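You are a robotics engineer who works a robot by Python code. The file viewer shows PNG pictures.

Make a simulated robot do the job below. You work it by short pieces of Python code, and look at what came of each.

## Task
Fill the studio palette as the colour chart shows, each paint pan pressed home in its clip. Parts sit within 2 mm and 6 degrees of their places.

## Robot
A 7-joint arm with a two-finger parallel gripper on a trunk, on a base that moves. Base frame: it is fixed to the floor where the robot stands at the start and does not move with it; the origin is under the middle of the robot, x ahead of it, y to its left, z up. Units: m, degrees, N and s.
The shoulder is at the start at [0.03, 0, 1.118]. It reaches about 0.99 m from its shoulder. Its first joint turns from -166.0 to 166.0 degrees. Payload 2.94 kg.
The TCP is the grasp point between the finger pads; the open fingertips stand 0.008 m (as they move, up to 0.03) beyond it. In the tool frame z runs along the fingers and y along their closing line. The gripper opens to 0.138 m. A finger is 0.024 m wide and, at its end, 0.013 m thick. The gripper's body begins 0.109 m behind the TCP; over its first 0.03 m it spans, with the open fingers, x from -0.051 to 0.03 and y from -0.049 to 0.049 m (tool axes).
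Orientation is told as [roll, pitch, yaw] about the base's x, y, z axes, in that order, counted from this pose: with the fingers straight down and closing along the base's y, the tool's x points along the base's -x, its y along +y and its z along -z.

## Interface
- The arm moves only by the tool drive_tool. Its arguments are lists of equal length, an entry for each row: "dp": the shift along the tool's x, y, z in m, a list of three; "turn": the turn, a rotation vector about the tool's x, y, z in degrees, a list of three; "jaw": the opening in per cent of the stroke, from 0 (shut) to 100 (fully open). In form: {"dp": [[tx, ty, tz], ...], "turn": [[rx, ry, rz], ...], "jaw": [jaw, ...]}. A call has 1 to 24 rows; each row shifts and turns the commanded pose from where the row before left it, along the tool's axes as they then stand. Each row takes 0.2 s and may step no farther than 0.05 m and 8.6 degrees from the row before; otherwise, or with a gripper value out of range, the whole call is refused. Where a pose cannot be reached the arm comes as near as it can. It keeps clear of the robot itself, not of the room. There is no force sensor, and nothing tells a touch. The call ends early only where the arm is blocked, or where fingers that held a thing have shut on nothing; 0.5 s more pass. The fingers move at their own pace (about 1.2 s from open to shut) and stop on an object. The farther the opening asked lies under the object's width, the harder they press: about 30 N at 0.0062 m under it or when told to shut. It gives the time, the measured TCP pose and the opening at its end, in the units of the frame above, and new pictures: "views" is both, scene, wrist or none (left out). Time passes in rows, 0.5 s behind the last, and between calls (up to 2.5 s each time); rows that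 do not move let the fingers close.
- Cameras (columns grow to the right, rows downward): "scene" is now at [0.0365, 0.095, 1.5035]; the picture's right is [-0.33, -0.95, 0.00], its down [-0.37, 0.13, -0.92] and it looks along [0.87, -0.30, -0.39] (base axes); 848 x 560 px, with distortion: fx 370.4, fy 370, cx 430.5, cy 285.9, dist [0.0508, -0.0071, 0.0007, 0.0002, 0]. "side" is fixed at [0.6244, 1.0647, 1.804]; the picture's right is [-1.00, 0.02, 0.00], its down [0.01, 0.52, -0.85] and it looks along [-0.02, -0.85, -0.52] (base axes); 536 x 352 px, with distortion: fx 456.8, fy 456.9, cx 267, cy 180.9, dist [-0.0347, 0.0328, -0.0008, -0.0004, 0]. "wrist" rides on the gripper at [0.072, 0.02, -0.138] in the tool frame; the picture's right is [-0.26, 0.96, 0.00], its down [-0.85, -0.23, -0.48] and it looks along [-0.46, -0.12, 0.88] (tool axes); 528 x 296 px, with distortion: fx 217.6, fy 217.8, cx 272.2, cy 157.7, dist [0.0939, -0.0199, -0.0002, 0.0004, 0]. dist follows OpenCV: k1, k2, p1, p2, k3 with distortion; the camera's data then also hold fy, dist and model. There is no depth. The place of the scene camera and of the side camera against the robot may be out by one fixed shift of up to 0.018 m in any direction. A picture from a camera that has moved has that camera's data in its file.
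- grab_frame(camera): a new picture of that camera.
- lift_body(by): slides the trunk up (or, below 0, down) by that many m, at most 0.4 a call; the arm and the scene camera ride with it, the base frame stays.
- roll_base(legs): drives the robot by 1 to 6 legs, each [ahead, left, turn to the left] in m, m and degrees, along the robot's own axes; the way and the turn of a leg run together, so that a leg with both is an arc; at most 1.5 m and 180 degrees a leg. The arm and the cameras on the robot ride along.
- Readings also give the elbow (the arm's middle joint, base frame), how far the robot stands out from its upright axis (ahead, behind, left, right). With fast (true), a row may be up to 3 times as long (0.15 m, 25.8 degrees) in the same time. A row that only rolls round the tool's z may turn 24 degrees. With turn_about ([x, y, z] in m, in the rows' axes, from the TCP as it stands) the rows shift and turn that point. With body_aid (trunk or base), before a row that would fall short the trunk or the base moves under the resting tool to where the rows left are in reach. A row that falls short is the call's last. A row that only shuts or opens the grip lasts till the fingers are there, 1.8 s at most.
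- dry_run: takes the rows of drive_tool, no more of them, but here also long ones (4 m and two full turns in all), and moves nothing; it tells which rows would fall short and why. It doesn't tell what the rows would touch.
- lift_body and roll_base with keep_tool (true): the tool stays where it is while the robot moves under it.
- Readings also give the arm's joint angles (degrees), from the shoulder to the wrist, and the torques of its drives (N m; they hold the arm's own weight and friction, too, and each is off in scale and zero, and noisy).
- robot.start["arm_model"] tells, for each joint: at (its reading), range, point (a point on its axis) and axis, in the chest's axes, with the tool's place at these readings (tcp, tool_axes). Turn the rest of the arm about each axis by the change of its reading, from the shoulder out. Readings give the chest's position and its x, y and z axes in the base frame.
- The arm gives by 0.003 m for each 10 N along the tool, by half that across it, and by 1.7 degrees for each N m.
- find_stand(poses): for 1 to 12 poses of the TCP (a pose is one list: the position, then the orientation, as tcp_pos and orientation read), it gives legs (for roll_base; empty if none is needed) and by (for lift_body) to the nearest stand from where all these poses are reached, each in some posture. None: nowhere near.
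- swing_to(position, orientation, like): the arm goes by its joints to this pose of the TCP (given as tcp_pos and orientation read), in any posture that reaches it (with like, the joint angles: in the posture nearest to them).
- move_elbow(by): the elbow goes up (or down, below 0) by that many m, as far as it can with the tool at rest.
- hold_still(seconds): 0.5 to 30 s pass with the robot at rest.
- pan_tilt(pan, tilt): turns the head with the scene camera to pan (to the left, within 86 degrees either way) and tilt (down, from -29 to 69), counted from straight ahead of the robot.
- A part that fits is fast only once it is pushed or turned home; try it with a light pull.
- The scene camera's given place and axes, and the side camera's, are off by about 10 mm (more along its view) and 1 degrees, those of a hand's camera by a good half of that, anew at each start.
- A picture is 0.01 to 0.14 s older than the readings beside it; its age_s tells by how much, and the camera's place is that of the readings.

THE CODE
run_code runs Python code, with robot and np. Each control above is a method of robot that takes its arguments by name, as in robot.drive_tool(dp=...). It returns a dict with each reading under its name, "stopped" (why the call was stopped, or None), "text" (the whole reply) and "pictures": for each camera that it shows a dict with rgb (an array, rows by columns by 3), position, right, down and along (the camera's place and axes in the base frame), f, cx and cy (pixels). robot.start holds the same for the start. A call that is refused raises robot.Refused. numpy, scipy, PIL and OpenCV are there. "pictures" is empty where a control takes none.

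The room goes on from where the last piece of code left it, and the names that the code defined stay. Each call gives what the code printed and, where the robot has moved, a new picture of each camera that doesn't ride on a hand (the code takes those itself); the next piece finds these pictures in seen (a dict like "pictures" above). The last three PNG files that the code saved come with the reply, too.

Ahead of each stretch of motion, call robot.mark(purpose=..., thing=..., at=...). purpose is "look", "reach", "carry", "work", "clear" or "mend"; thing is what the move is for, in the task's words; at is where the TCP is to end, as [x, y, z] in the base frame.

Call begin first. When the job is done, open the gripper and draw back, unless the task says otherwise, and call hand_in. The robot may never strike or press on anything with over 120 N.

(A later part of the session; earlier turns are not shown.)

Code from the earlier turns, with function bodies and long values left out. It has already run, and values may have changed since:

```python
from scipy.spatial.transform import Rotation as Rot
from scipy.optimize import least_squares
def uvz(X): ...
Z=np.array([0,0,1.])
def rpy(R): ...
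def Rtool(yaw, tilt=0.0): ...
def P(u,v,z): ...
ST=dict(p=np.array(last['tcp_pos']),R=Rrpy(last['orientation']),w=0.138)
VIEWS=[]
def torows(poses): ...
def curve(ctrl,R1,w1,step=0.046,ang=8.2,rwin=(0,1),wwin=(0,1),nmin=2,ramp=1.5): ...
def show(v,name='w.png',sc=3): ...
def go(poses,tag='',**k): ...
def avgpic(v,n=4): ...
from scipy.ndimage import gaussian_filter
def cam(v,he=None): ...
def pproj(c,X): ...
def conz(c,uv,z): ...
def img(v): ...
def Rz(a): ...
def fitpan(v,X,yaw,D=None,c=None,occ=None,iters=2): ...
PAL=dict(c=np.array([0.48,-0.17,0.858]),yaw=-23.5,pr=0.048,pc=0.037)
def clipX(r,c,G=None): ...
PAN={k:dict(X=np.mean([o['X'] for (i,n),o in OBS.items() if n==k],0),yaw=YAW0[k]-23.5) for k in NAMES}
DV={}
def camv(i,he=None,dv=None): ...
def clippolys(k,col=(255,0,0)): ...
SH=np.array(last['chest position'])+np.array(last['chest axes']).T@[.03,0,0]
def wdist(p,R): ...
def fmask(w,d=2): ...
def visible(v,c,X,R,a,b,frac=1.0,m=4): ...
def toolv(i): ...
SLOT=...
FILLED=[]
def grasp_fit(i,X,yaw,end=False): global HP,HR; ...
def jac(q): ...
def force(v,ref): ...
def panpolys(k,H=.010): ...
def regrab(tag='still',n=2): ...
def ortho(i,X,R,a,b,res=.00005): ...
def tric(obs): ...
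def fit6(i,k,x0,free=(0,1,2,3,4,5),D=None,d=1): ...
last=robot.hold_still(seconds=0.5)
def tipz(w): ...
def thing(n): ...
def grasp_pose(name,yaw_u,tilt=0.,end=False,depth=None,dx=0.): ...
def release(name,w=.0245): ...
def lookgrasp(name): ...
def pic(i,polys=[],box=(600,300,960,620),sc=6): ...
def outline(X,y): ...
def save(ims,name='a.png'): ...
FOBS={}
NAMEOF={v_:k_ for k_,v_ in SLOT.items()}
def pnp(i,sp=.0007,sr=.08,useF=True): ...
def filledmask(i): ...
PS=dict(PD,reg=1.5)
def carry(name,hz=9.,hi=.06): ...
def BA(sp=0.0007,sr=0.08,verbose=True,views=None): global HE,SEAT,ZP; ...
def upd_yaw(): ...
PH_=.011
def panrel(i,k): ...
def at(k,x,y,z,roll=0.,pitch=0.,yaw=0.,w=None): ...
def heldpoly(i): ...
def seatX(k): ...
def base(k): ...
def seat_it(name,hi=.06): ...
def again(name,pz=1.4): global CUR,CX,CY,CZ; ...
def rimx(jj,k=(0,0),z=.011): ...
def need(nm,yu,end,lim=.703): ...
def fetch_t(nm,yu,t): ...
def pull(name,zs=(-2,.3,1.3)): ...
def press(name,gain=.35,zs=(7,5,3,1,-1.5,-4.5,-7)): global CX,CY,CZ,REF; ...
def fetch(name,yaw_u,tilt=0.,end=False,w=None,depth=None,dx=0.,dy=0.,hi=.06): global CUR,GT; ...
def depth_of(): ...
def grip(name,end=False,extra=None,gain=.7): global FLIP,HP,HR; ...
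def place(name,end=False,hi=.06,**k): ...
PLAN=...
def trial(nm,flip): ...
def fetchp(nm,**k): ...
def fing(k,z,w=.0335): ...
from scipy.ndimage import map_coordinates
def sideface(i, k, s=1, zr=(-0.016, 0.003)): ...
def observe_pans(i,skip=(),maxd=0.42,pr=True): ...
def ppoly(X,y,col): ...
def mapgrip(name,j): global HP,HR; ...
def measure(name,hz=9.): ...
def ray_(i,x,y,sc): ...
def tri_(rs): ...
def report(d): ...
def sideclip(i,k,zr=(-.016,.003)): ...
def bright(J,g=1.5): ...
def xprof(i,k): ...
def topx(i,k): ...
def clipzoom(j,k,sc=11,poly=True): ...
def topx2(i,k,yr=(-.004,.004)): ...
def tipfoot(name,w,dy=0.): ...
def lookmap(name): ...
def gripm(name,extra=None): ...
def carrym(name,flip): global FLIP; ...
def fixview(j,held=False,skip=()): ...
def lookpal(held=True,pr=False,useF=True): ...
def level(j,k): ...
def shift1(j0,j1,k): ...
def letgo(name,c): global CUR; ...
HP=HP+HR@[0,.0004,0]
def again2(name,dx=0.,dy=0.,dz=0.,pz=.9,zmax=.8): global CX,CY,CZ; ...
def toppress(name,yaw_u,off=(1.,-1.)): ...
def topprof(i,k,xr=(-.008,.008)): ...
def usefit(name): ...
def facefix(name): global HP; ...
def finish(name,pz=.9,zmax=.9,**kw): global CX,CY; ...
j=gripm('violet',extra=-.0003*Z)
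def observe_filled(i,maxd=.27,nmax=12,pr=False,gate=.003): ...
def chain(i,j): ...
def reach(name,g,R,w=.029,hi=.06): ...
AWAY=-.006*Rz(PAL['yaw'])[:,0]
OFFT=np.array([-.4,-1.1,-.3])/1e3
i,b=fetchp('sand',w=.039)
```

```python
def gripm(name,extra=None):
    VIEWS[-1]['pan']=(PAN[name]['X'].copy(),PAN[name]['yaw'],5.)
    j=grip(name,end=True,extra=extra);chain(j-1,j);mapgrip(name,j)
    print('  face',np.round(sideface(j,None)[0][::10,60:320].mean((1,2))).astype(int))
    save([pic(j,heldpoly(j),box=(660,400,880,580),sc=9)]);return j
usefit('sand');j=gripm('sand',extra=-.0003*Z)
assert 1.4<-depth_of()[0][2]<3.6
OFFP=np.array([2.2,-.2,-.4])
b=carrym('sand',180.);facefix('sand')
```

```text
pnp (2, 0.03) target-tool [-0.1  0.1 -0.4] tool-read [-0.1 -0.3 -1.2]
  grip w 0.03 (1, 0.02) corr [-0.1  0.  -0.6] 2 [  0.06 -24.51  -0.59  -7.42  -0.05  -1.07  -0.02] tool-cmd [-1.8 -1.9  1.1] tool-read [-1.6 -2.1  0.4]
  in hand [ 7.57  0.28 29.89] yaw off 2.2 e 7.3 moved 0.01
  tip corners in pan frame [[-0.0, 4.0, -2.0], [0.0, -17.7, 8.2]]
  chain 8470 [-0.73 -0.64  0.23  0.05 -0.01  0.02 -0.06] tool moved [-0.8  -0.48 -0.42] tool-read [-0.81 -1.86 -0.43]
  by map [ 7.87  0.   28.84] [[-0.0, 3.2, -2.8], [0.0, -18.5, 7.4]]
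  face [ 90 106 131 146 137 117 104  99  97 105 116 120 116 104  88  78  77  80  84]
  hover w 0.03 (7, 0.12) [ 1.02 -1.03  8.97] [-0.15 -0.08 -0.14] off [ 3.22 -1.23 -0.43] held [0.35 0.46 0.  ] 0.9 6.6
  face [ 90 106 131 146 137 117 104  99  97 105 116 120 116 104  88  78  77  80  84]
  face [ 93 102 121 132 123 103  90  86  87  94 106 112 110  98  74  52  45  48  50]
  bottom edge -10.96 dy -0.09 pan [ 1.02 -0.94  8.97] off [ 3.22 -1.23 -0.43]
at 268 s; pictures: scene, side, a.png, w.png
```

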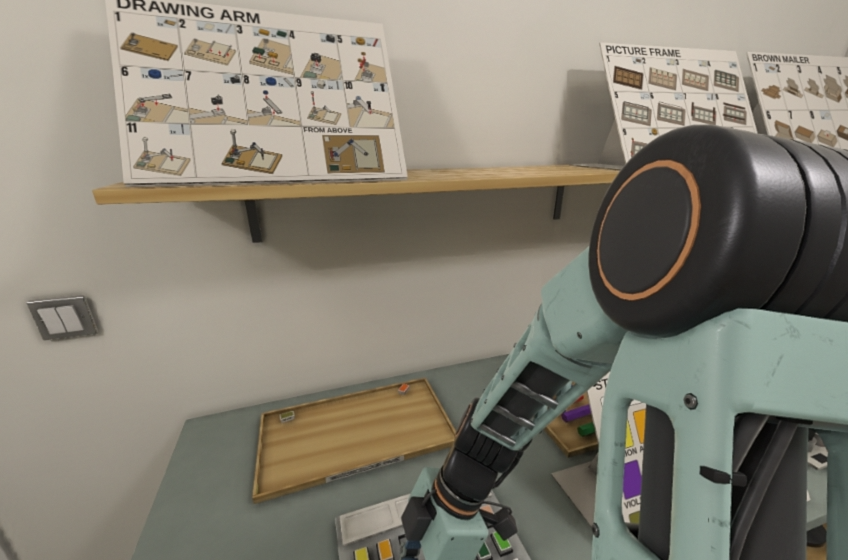

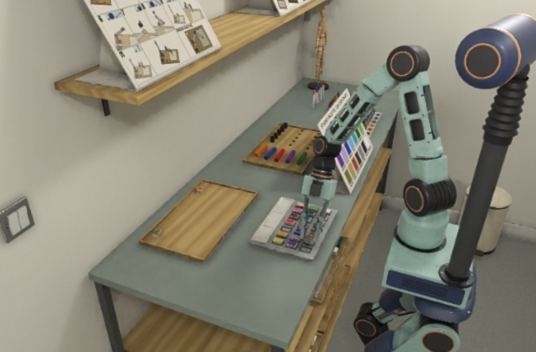

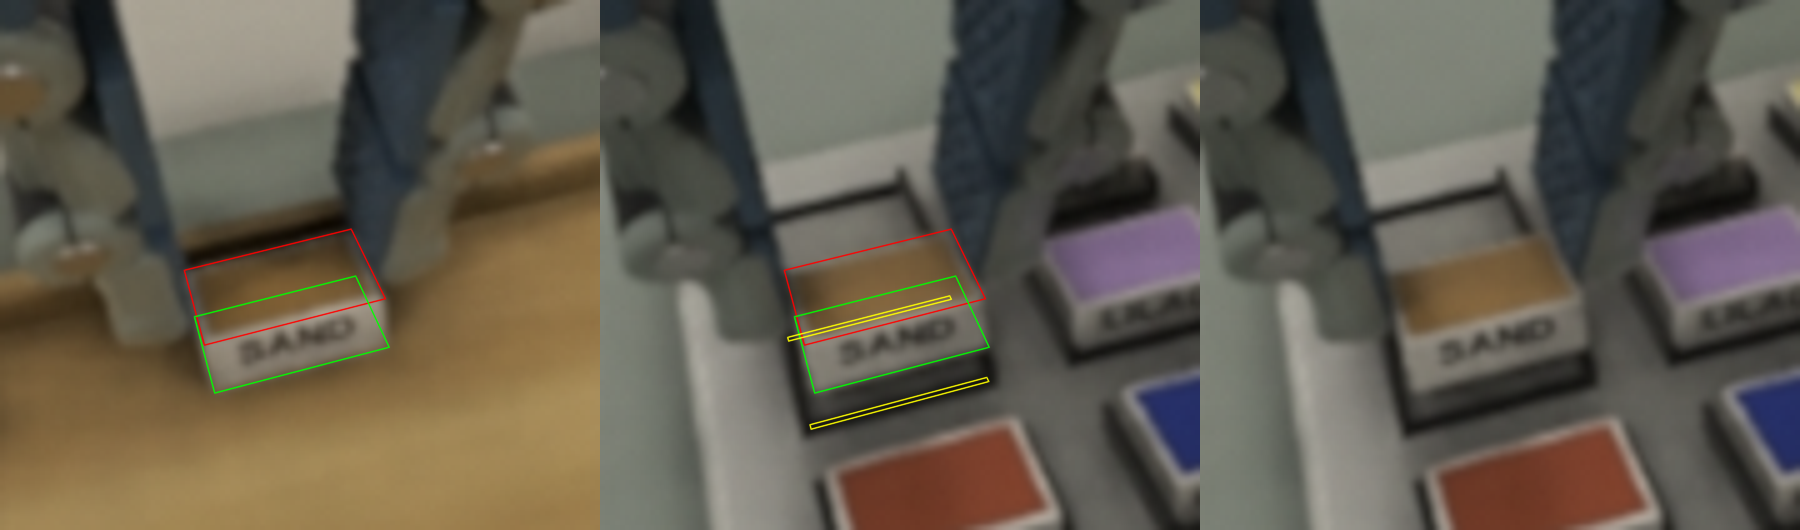

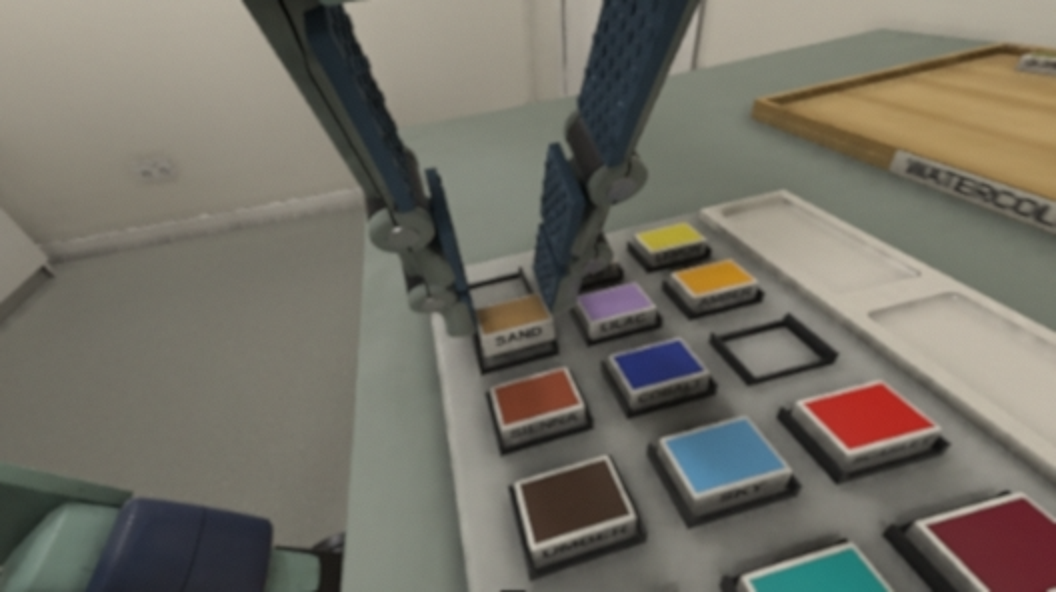

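```python
observe_filled(b,pr=True)
OFFP=np.array([2.2,-3.,-.4])
try: d=finish('sand',gain=.8,zs=(7,5,3,1,-1.5,-4.5,-6.5))
finally: report(len(VIEWS)-1);OFFP=np.array([2.9,-1.2,-.4])
```

```text
sienna [-0.02  0.03] -0.0 4.9 cam [-19. -98. 130.]
    cobalt [-0.15 -0.25] -0.0 4.6 cam [-66. -98. 130.]
    umber [-0.02  0.02] -0.3 4.4 cam [-19. -61. 130.]
    sky [0.13 0.1 ] -0.3 4.0 cam [-66. -61. 130.]
    amber [-0.13  0.02] -0.6 4.8 cam [-113. -136.  130.]
    lemon [ 0.03 -0.16] -0.3 3.9 cam [-113. -173.  130.]
    scarlet [0.1  0.07] -0.0 3.6 cam [-113.  -61.  130.]
  press (7, 0.13) [-0.36 -0.11  0.61] [ 0.09 -0.09 -0.17] [-2.5 -0.1 24.9] 3.87 cmd [-3.02  1.43  0.42]
   [-7.54  9.25  0.86 -1.11] [ 92 105 119 117  97  77  69  64  61  65  69  64  50  31  21  27  44  60  68]
  pull (7, 0.12) [-0.31 -0.1   0.58] [ 0.08 -0.13 -0.2 ] [0.5 1.3 2.7] 3.94
  let go 0.0339 (6, 0.14) [-0.68 -1.18  1.78] pan rose 0.08 [-7.54  9.25  0.86 -1.11] [-7.52  9.23  0.86 -1.11]
sand holds; t 270.8
168 press sand       read-cmd [0.07 0.15 5.85] tool-cmd [ 1.71 -2.51  6.68]
169 pull sand        read-cmd [ 0.54  0.24 -1.74] tool-cmd [ 2.2  -2.42 -0.94]
170 release sand     read-cmd [ 1.04 -0.06 -0.04] tool-cmd [ 1.47 -3.24  0.27]
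at 271 s; pictures: scene, side, a.png
```

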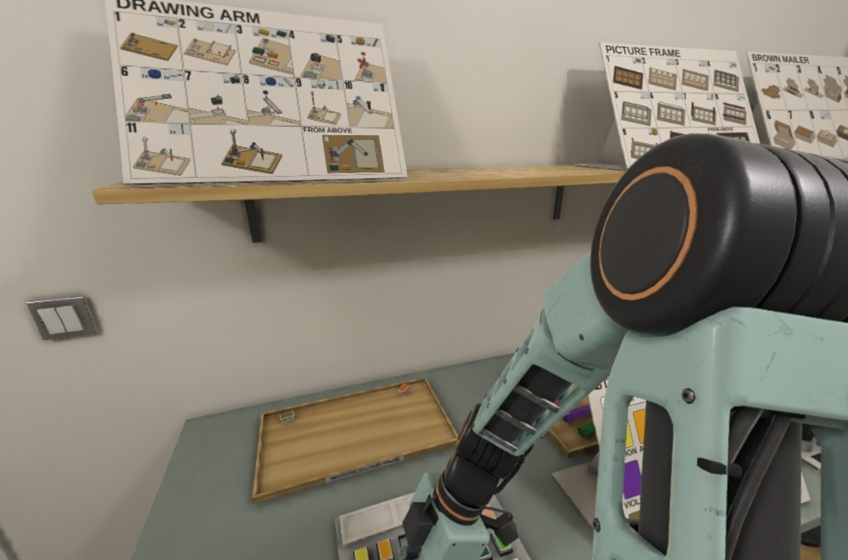

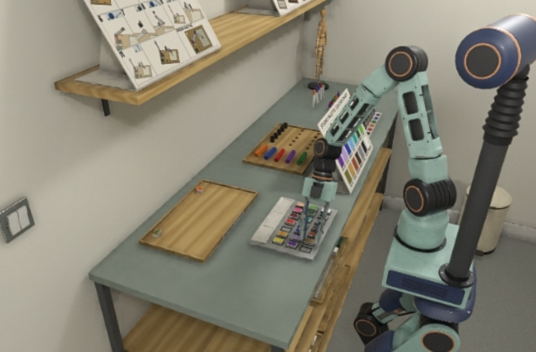

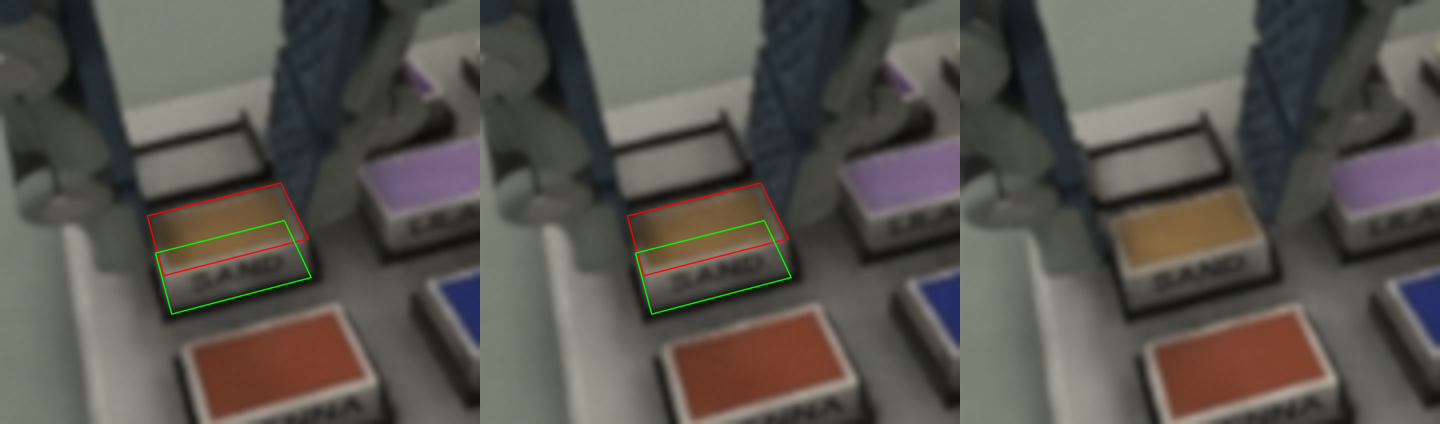

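```python
AWAY=np.zeros(3);OFFT=np.array([-.4,-1.1,0.])/1e3
i,b=fetchp('olive',w=.039);usefit('olive');lookmap('olive');show(VIEWS[i],sc=2)
```

```text
[at olive] t=274.4 n=16 tcp=[0.9639, -0.1267, 0.8975] err_mm=[ 2.3 -1.5  1.5] err_deg=[-0.1 -0.1  0.1] w=0.0384 tq=[0.1, -24.55, -0.73, -8.25, -0.07, -1.0, 0.06]  
  pnp 0 tool-cmd [ 0.9 -3.   1.8] [-0.22 -0.18  0.11] pan-map [ 1.  -0.5  0. ] -0.8 e 7.5 in tool [ 9.8  1.4 29.9]
  pnp (1, 0.01) target-tool [-0.9  1.7 -1.3] tool-read [-1.7 -1.3 -0.2]
  target-tool [-0.9  1.7 -1.3] tool-read [-1.7 -1.3 -0.2]
at 274 s; pictures: scene, side, a.png, w.png
```

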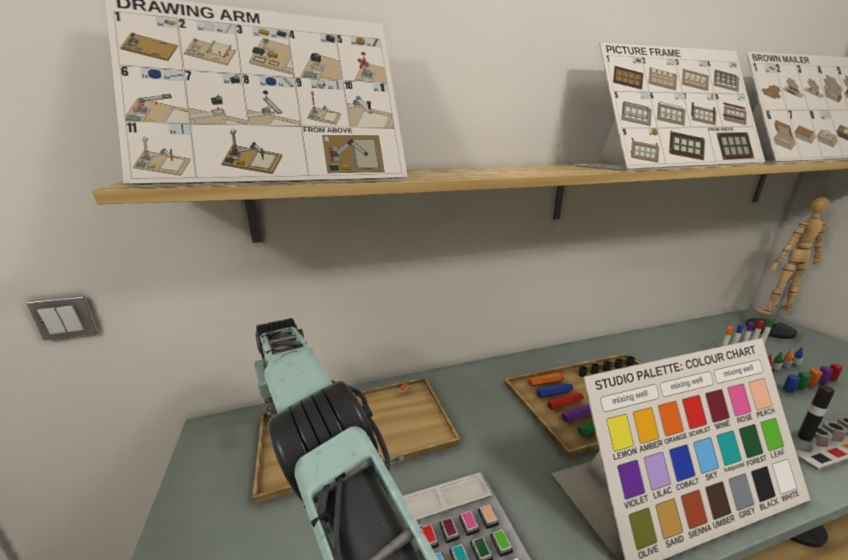

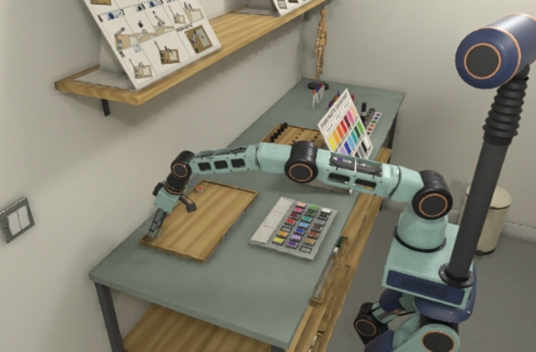

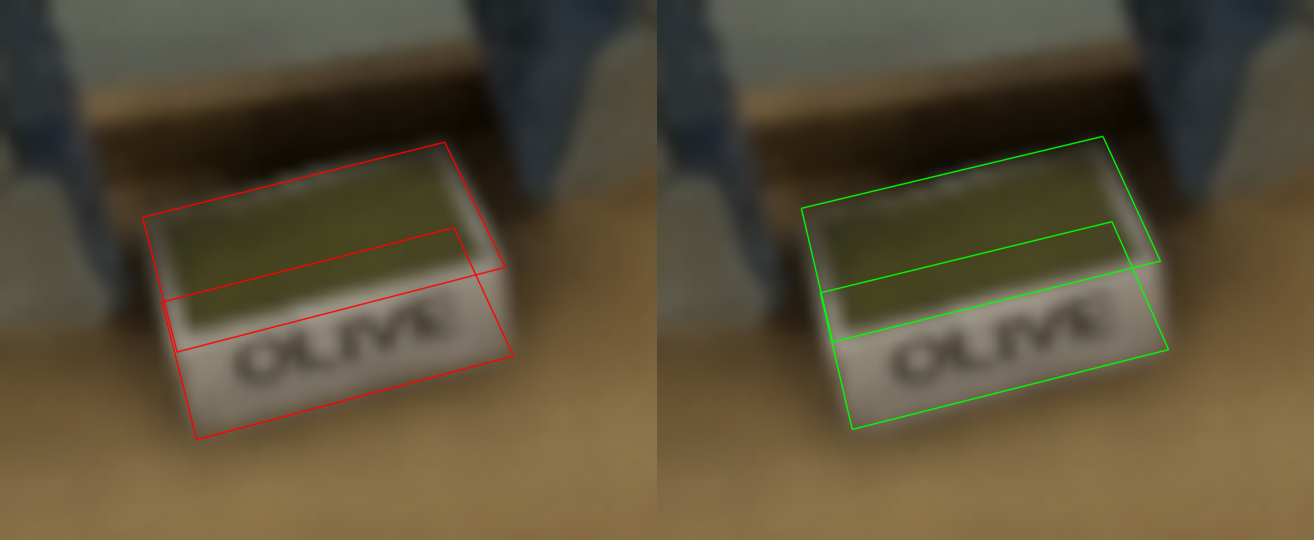

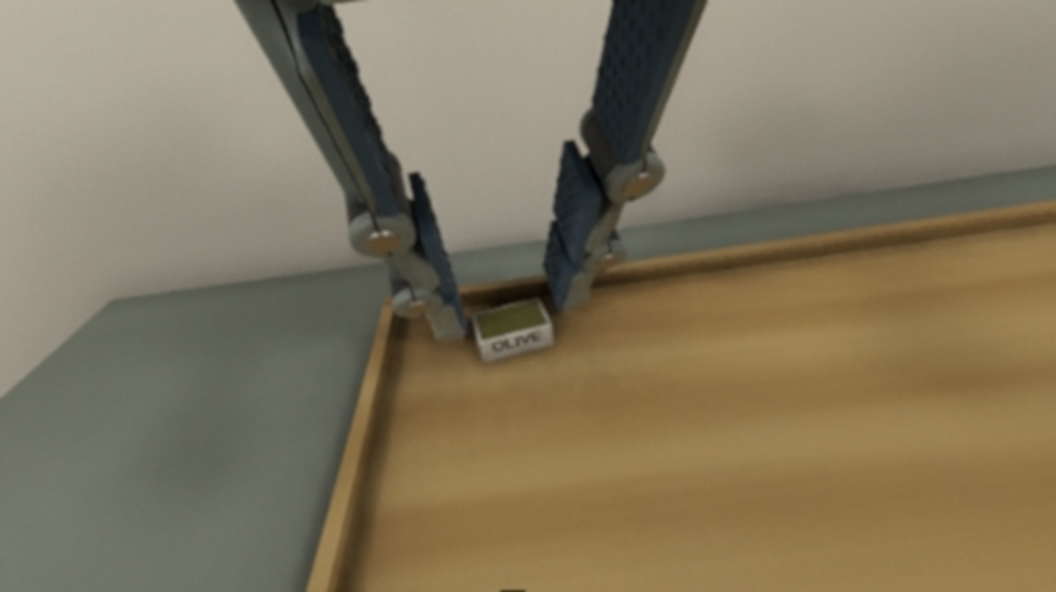

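```python
j=gripm('olive',extra=-.0003*Z)
assert 1.4<-depth_of()[0][2]<3.6
b=carrym('olive',180.);facefix('olive');observe_filled(b,pr=True)
```

```text
grip w 0.0298 0 corr [-0.9  0.2 -1.2] 2 [ -0.4  -23.99  -0.47  -7.51  -0.03  -0.65   0.05] tool-cmd [ 1.1 -2.1  1.2] tool-read [ 0.3 -1.6 -0.5]
  in hand [ 7.79  0.75 28.93] yaw off 3.9 e 5.4 moved 1.43
  tip corners in pan frame [[-0.0, 3.3, -2.8], [0.0, -18.2, 7.9]]
  chain 5689 [-0.18  0.17 -0.09  0.04  0.03  0.02  0.02] tool moved [-1.09  0.5  -1.36] tool-read [-0.44 -2.03 -0.6 ]
  by map [ 8.44  0.   28.51] [[-0.0, 2.5, -2.9], [0.0, -19.0, 7.8]]
  face [ 57  79 113 131 122 105  97  94  91  95 104 106 102  92  80  75  77  81  86]
  hover w 0.0298 (6, 0.09) [0.99 0.45 9.08] [-0.16 -0.01 -0.15] off [ 3.89 -0.75 -0.32] held [0.32 0.34 0.  ] 0.6 5.9
  face [ 57  79 113 131 122 105  97  94  91  95 104 106 102  92  80  75  77  81  86]
  face [ 69  84 112 128 118 100  91  90  89  95 106 111 108  95  71  50  48  53  56]
  bottom edge -10.8 dy -0.25 pan [0.99 0.7  9.08] off [ 3.89 -0.75 -0.32]
    sand [-0.06 -0.03] 0.1 5.3 cam [-18. -99. 128.]
    lilac [0.05 0.07] -0.2 3.9 cam [-65. -99. 128.]
    sienna [0.03 0.07] 0.2 4.5 cam [-18. -62. 128.]
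    cobalt [ 0.   -0.06] -0.0 4.2 cam [-65. -62. 128.]
    lemon [-0.1  -0.13] -0.0 4.3 cam [-112. -136.  128.]
    amber [0.13 0.14] -0.3 4.6 cam [-112.  -99.  128.]
at 278 s; pictures: scene, side, a.png, w.png
```

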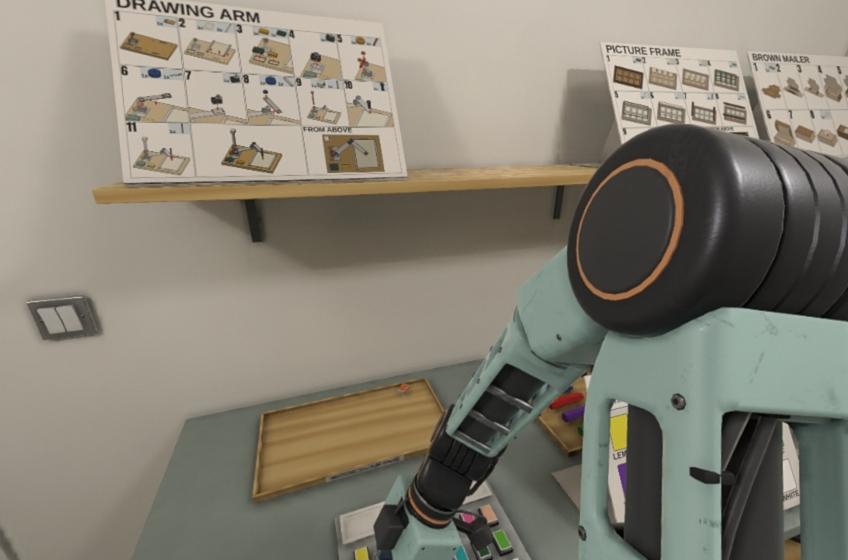

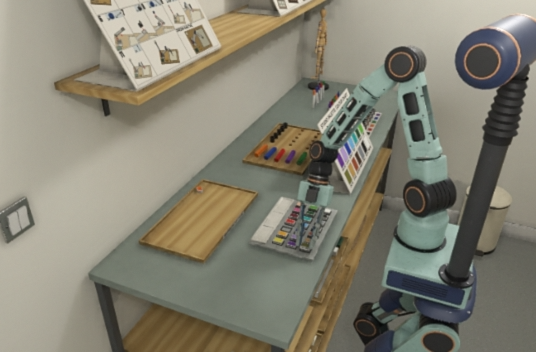

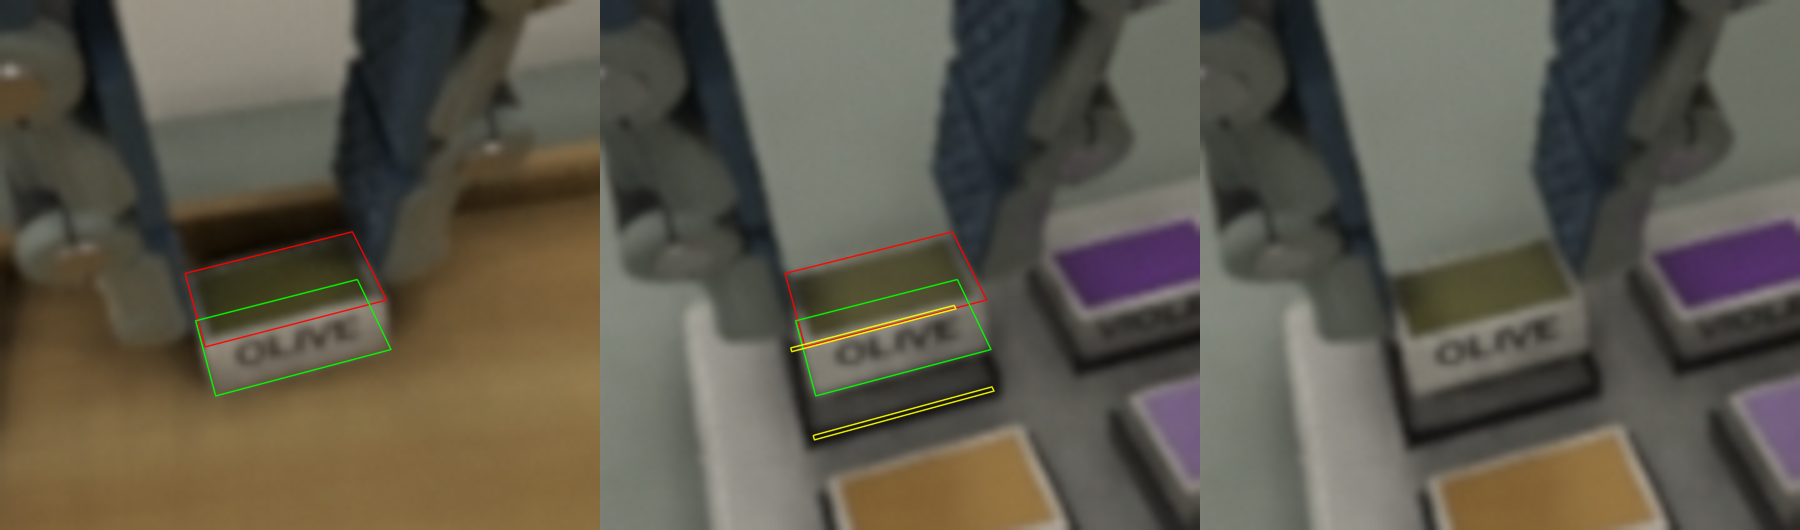

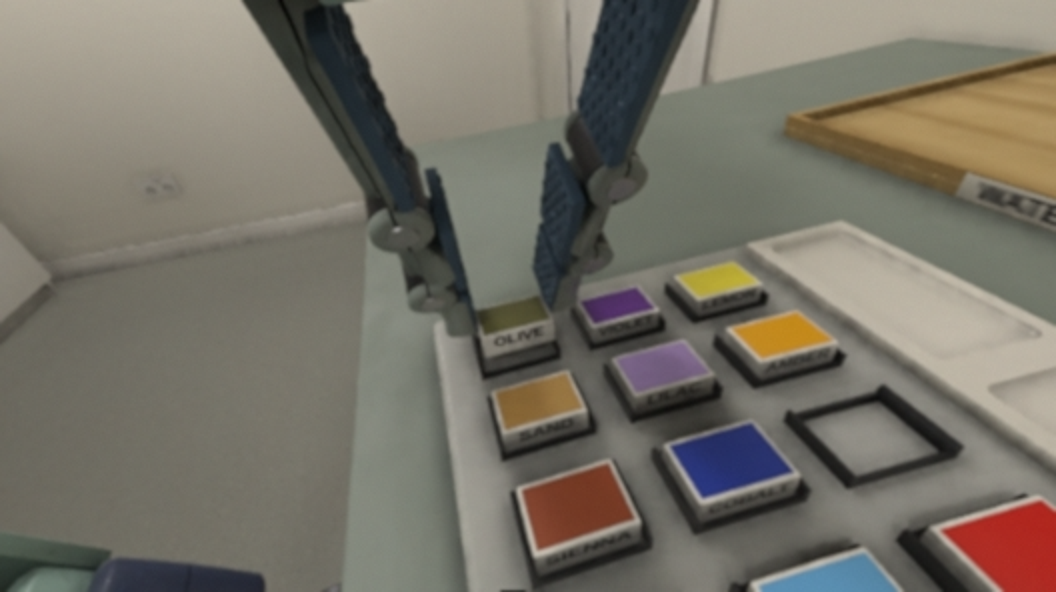

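```python
OFFP=np.array([2.9,-5.,-.4])
try: d=finish('olive',gain=.9,zs=(7,5,3,1,-1.5,-4.5,-6.5))
finally: report(len(VIEWS)-1);OFFP=np.array([.6,-.3,-.4])
print(level(d,(2,0)),level(d,(1,0)),topprof(d,(1,0)))
```

```text
press (6, 0.1) [-0.36  0.31  0.24] [ 0.13 -0.05 -0.19] [-2.7 -0.4 24.4] 3.88 cmd [-3.79  1.02  0.33]
   [-7.45  8.56  0.55 -1.16] [ 71  88 111 112  92  73  66  63  60  63  67  63  47  29  21  28  46  61  67]
  pull (6, 0.1) [-0.36  0.33  0.25] [-0.01  0.06 -0.19] [-0.6 -0.8  2.5] 3.92
  let go 0.0341 (6, 0.11) [-0.93 -0.63  1.55] pan rose 0.16 [-7.45  8.56  0.55 -1.16] [-7.37  8.64  0.64 -1.15]
olive holds; t 281.3
174 press olive      read-cmd [1.17 1.48 6.11] tool-cmd [ 2.77 -2.1   6.4 ]
175 pull olive       read-cmd [ 1.55  1.42 -1.2 ] tool-cmd [ 3.16 -2.18 -0.88]
176 release olive    read-cmd [1.25 0.82 0.1 ] tool-cmd [ 2.25 -2.82  0.41]
[ 77  98 121 117  93  73  67  64  61  63  67  62  46  29  21  29  47  62  68] [ 78 100 119 111  82  60  53  51  49  52  54  50  38  24  18  26  41  53  58] [-6.8   8.63  0.92 -1.15]
at 281 s; pictures: scene, side, a.png
```

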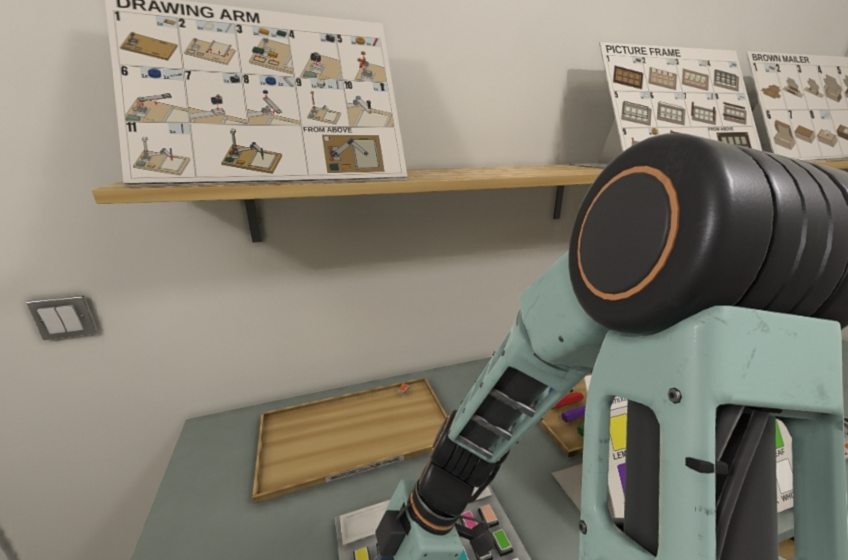

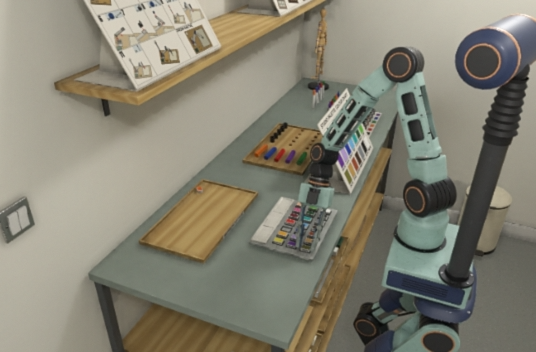

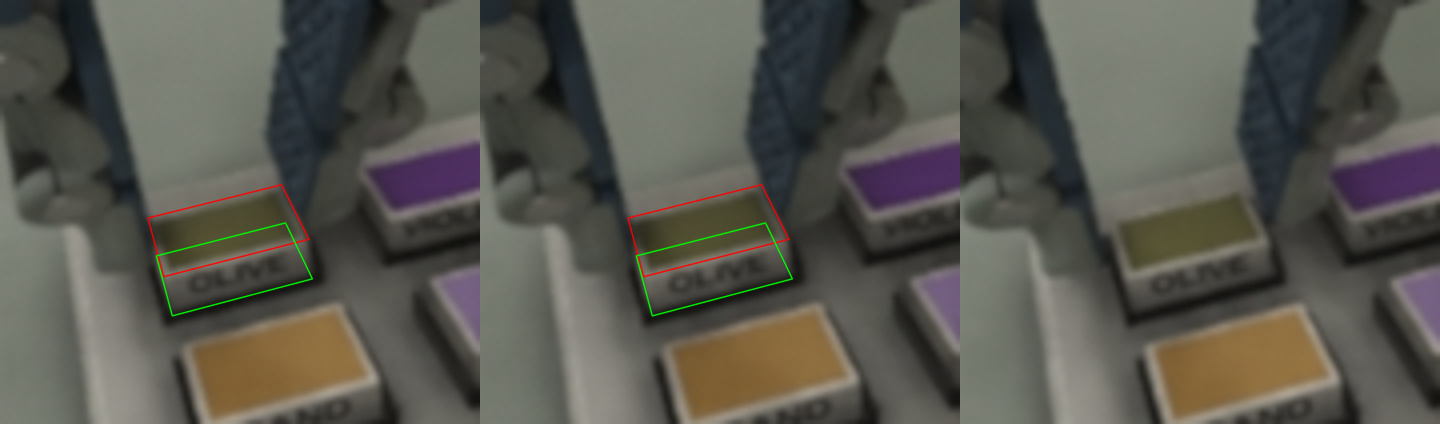

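```python
for t in (30,31,32,33):
    PLAN['orange']=(-44.6,t,False,.006,.006);o,g,R=tipfoot('orange',.028);print(t,round(wdist(g,R),4),np.round(uvz(o[0]),4).tolist())
p0=ST['p'];a=g+.012*Z
ps=curve([p0+.04*Z,p0+.06*Z,a+.06*Z,a+.04*Z,a],R,.028,rwin=(.05,.93),wwin=(.15,.2),ramp=1.8)+[(g+.005*Z,R,.028),(g,R,.028)]
print(len(ps),robot.dry_run(**torows(ps))['text'][:300] if len(ps)<=24 else '')
def placepose(t,flip=0,k=(0,2)):
    R2=Rtool(PAL['yaw']+flip,t);return base(k)+PH_*Z-R2@(R.T@(PAN['orange']['X']-g)),R2
g2,R2=placepose(33); print(wdist(g2,R2),wdist(g2+.014*Z,R2),wdist(g2+.06*Z,R2),SH,g2-.33*R2[:,2])
print(robot.find_stand(poses=[list(g2+h*Z)+list(rpy(R2)) for h in(-.007,0,.014,.04)])['text'])
print({k_:last[k_] for k_ in last if k_ not in('pictures','text')})
lines=[(np.array([P(uu,-.09,.864),P(uu,.03,.864)]),col) for uu,col in((.962,(0,255,0)),(.97,(0,0,255)))]
save([pic(159,[(q_,(255,0,0)) for q_ in o]+lines,box=(1200,360,1584,680),sc=6),pic(165,[(q_,(255,0,0)) for q_ in o]+lines,box=(1250,160,1584,480),sc=6)[:636]][:1])
```

```text
30 0.7076 [[0.9492, -0.011, 0.8606], [0.9583, -0.0018, 0.8606], [0.9731, -0.0164, 0.8726], [0.964, -0.0256, 0.8726]]
31 0.7043 [[0.9493, -0.0111, 0.8606], [0.9584, -0.0019, 0.8606], [0.9731, -0.0163, 0.8729], [0.9639, -0.0256, 0.8729]]
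32 0.701 [[0.9494, -0.0112, 0.8606], [0.9585, -0.0019, 0.8606], [0.973, -0.0162, 0.8733], [0.9639, -0.0255, 0.8733]]
33 0.6978 [[0.9494, -0.0113, 0.8606], [0.9586, -0.002, 0.8606], [0.9729, -0.0161, 0.8736], [0.9638, -0.0254, 0.8736]]
22 every row is in reach
0.26220299862002056 0.26287737603077194 0.2702369218989977 [0.1571 0.0306 1.1187] [ 0.3633 -0.0725  1.173 ]
legs: []
by: 0.1
{'stopped': None, 'time_s': 281.3, 'tcp_pos': [0.4769, -0.0448, 0.9011], 'orientation': [-0.1, -26.4, 66.2], 'width': 0.0341, 'joint angles': [40.1, 22.0, 32.1, 136.0, 27.8, 32.7, -123.9], 'joint torques': [-0.28, -10.1, 1.78, -3.92, 0.18, 0.46, 0.06], 'elbow': [0.2465, -0.1057, 1.4388], "joints allow a turn about the tool's z of": [320.0, -140.0], 'trunk travel left (down, up)': [-0.338, 0.115], 'robot x, y, heading': [0.1301, 0.0448, -23.6], 'stands out': [0.407, 0.283, 0.283, 0.283], 'chest position': [0.1289, 0.0417, 1.1172], 'chest axes': [[0.9153, -0.4028, -0.0001], [0.4028, 0.9153, -0.0001], [0.0001, 0.0, 1.0]], 'head pan, tilt': [-19.0, 22.7]}
at 281 s; pictures: scene, side, a.png
```

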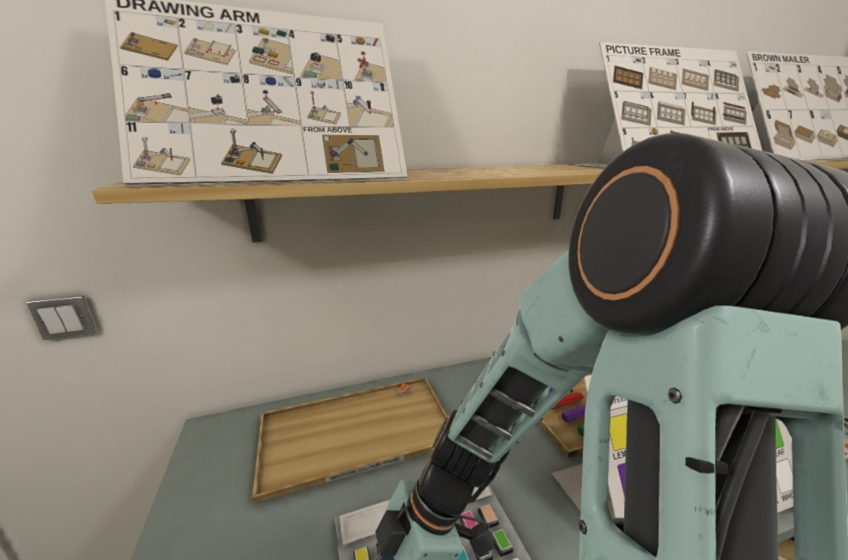

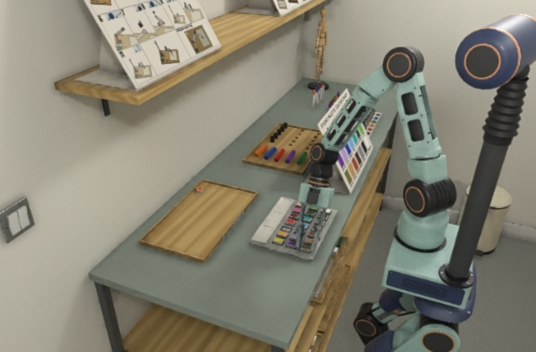

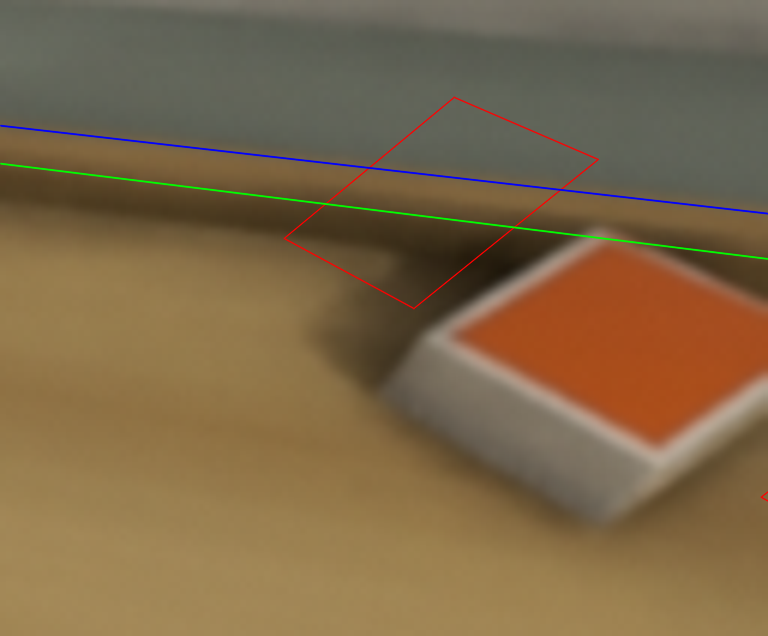

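```python
for t in (26,27,28,29,30,31,32):
    PLAN['orange']=(-44.6,t,False,.006,.004);o,g,R=tipfoot('orange',.027,-.001)
    pick=[(ST['p']+.05*Z,ST['R'],.027),(P(.7,.07,.95),Rtool(0,15),.027),(g+.04*Z,R,.027),(g-OFFT,R,.027)]
    r1=robot.dry_run(**torows(pick))['text']
    out=[]
    for fl in(0,180):
        g2,R2=placepose(t,fl);mid=[(P(.7,.05,.95),Rtool(-23.5-(20 if fl==0 else 45),t),.02)]+([(P(.62,.05,.95),Rtool(-23.5-115,t),.02)] if fl else [])
        r2=robot.dry_run(**torows(pick[:2]+mid+[(g2+.05*Z,R2,.02),(g2+.01*Z,R2,.02),(g2-.007*Z,R2,.02)]))['text'];out.append((round(wdist(g2,R2),4),r2[:110]))
    print(t,round(wdist(g,R),4),r1[:110],out)
```

```text
26 0.7192 would fall short: row 3, 4 (row 3: the arm is stretched; short by 0.008 m and 2.0 degrees; no clear posture re [(np.float64(0.2931), 'every row is in reach'), (np.float64(0.5493), 'every row is in reach')]
27 0.7157 would fall short: row 3 (row 3: the arm is stretched; short by 0.004 m and 1.0 degrees; no clear posture reach [(np.float64(0.2883), 'every row is in reach'), (np.float64(0.5539), 'every row is in reach')]
28 0.7122 every row is in reach [(np.float64(0.2834), 'every row is in reach'), (np.float64(0.5585), 'every row is in reach')]
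29 0.7088 every row is in reach [(np.float64(0.2787), 'every row is in reach'), (np.float64(0.563), 'every row is in reach')]
30 0.7055 every row is in reach [(np.float64(0.274), 'every row is in reach'), (np.float64(0.5676), 'every row is in reach')]
31 0.7021 every row is in reach [(np.float64(0.2693), 'every row is in reach'), (np.float64(0.5721), 'every row is in reach')]
32 0.6989 every row is in reach [(np.float64(0.2648), 'every row is in reach'), (np.float64(0.5765), 'every row is in reach')]
at 281 s; pictures: scene, side
```

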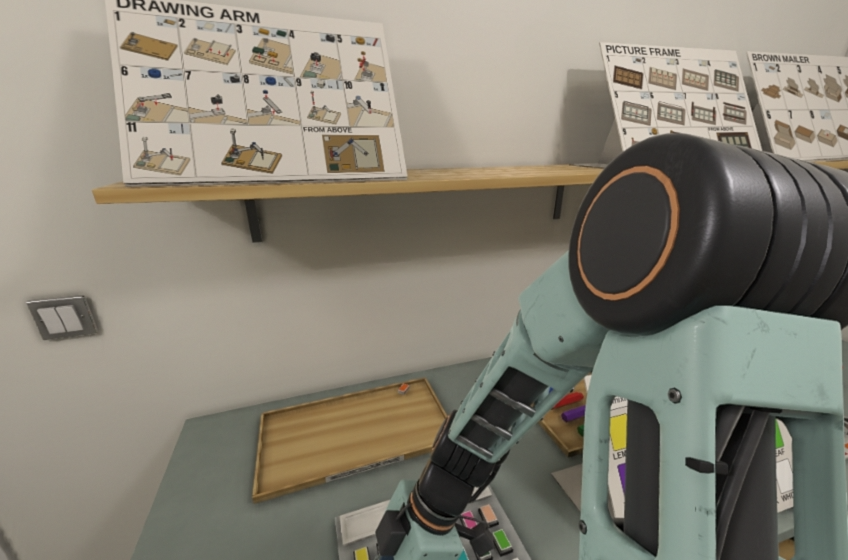

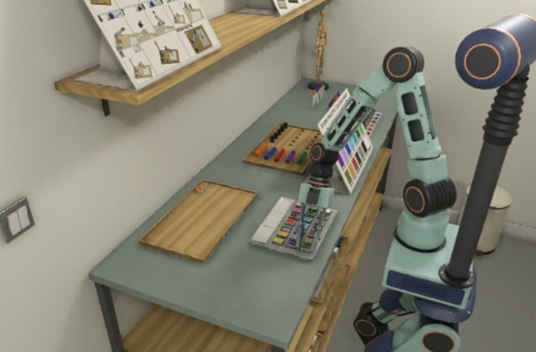

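```python
PLAN['orange']=(-44.6,30.3,False,.0055,.004);OFFT=np.array([-.7,-1.3,-.5])/1e3
i,b=fetchp('orange',w=.028,dy=-.001);usefit('orange');lookmap('orange');show(VIEWS[i],sc=2)
```

```text
[at orange] t=286.4 n=22 tcp=[0.851, -0.3867, 0.8965] err_mm=[ 0.7 -0.   3. ] err_deg=[-0.4  0.2 -0.2] w=0.0285 tq=[-0.48, -24.72, -2.19, -5.65, -0.46, -0.97, 0.01]  
  pnp 0 tool-cmd [ 0.8 -1.4  2.8] [-0.48  0.33 -0.09] pan-map [ 1.6 -1.5  0. ] 0.3 e 4.0 in tool [ 4.5  0.8 31.9]
  pnp (1, 0.02) target-tool [-0.3 -0.2 -2.5] tool-read [-1.1 -1.1 -1. ]
  target-tool [-0.3 -0.2 -2.5] tool-read [-1.1 -1.1 -1. ]
at 286 s; pictures: scene, side, a.png, w.png
```

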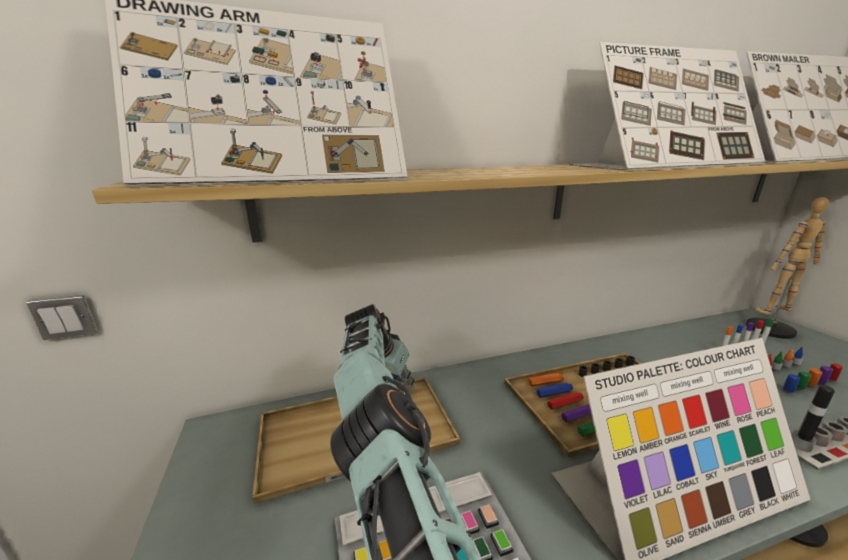

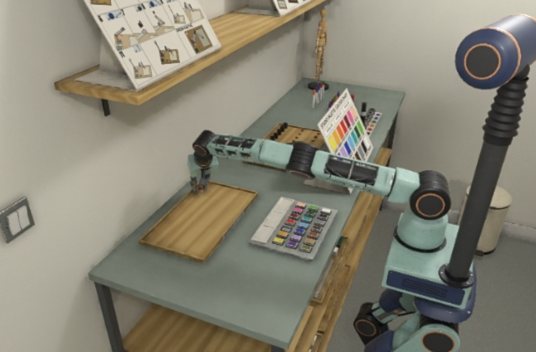

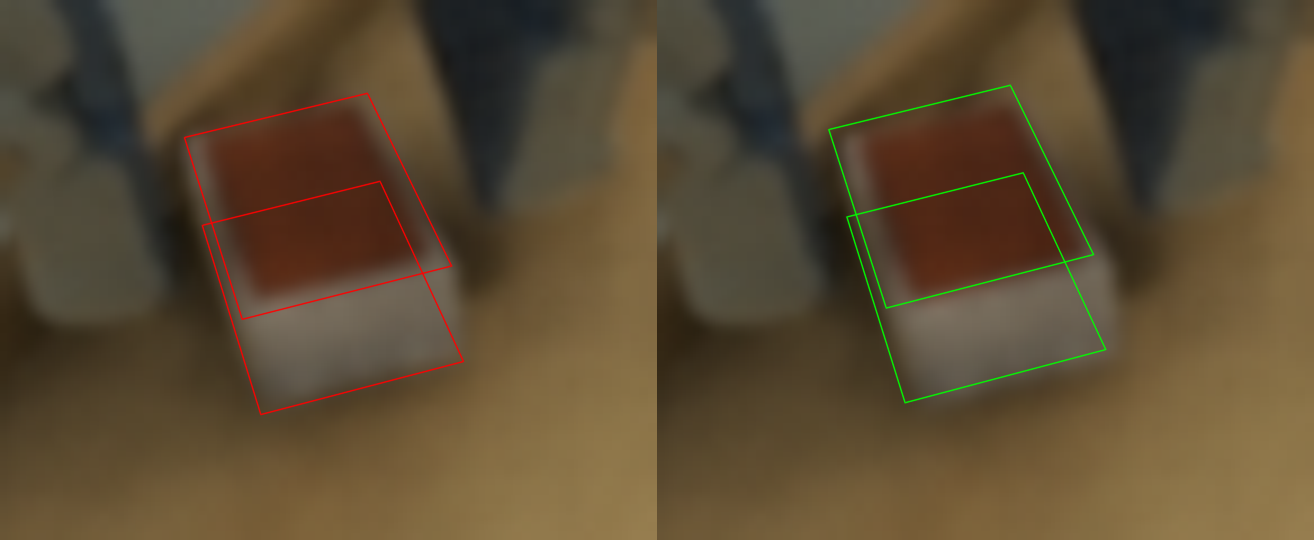

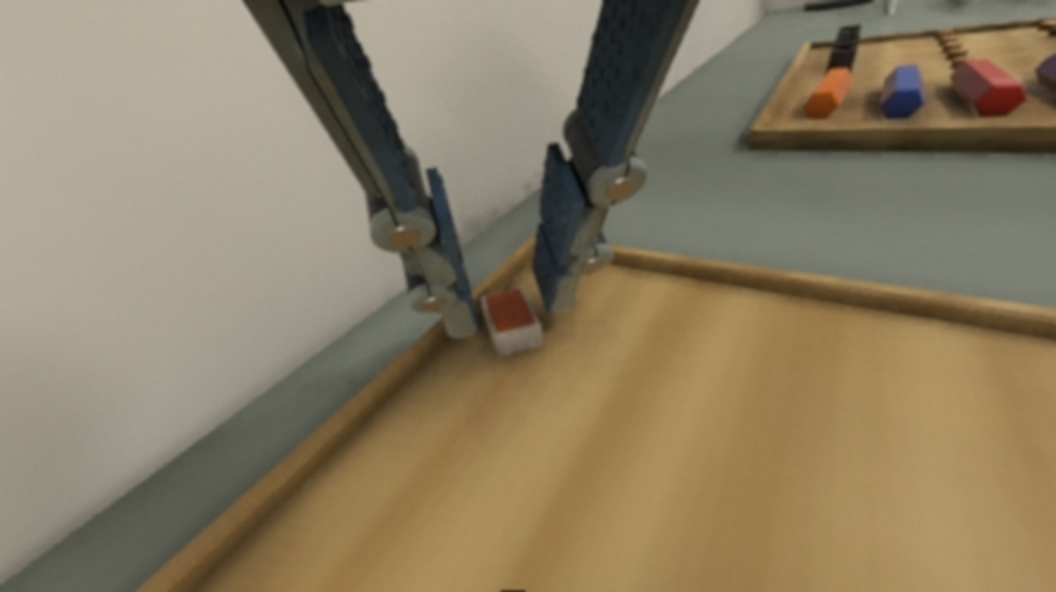

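```python
VIEWS[-1]['pan']=(PAN['orange']['X'].copy(),PAN['orange']['yaw'],5.)
j=grip('orange');chain(j-1,j);grasp_fit(j,PAN['orange']['X'],PAN['orange']['yaw']);HP[1]=0;print(depth_of())
assert 2.5<-depth_of()[0][2]<6.6
FLIP=0.;OFFP=np.array([.6,0.,-.4]);b=carry('orange')
save([pic(j,heldpoly(j),sc=5),pic(b,heldpoly(b),sc=5),pic(b,sc=5)]);show(VIEWS[b],sc=3);observe_filled(b,pr=True,nmax=21,maxd=.32)
```

```text
grip w 0.0191 0 corr [ 0.  -0.  -1.7] 2 [ -0.6  -23.51  -2.26  -5.71  -0.39  -0.83   0.06] tool-cmd [ 0.5 -2.3  3.5] tool-read [ 0.3 -1.   0.9]
  in hand [ 2.68  0.07 31.79] yaw off 0.8 e 2.0 moved 4.25
  tip corners in pan frame [[-8.9, -0.0, -3.2], [11.7, 0.1, 9.0]]
  chain 5159 [-0.02 -0.85 -0.69 -0.03  0.04  0.   -0.06] tool moved [-0.06 -0.92 -2.38] tool-read [-0.62 -0.71 -1.28]
  in hand [ 4.06  0.47 28.38] yaw off 1.2 e 2.0 moved 0.63
[[-6.  -0.1 -5.4]
 [14.7  0.1  6.8]]
  hover w 0.0191 (12, 0.14) [0.99 0.45 9.87] [-0.31 -0.13 -0.26] off [1.59 0.45 0.47] held [-0.29 -0.12  0.  ] -1.2 4.5
    cobalt [-0.12 -0.22] 0.0 4.2 cam [-101.   22.  115.]
    lilac [-0.05  0.05] -0.4 3.8 cam [-101.  -15.  115.]
    sky [0.07 0.15] -0.2 3.5 cam [-101.   59.  115.]
    lemon [0.05 0.01] -0.1 3.4 cam [-148.  -53.  115.]
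    wine [ 0.19 -0.05] 0.1 5.3 cam [-148.   96.  115.]
    violet [0.06 0.02] 0.1 4.2 cam [-101.  -53.  115.]
    turq [ 0.05 -0.04] -0.2 3.4 cam [-101.   96.  115.]
    rose [-0.1  -0.11] -0.3 5.9 cam [-148.  133.  115.]
    grey [ 0.06 -0.08] -0.1 2.9 cam [-54.  96. 115.]
    forest [-0.09 -0.05] -0.4 4.7 cam [-101.  133.  115.]
    peach [-0.25  0.33] -0.3 4.7 cam [-148.  170.  115.]
    leaf [ 0.09 -0.01] -0.0 3.5 cam [-101.  170.  115.]
at 290 s; pictures: scene, side, a.png, w.png
```

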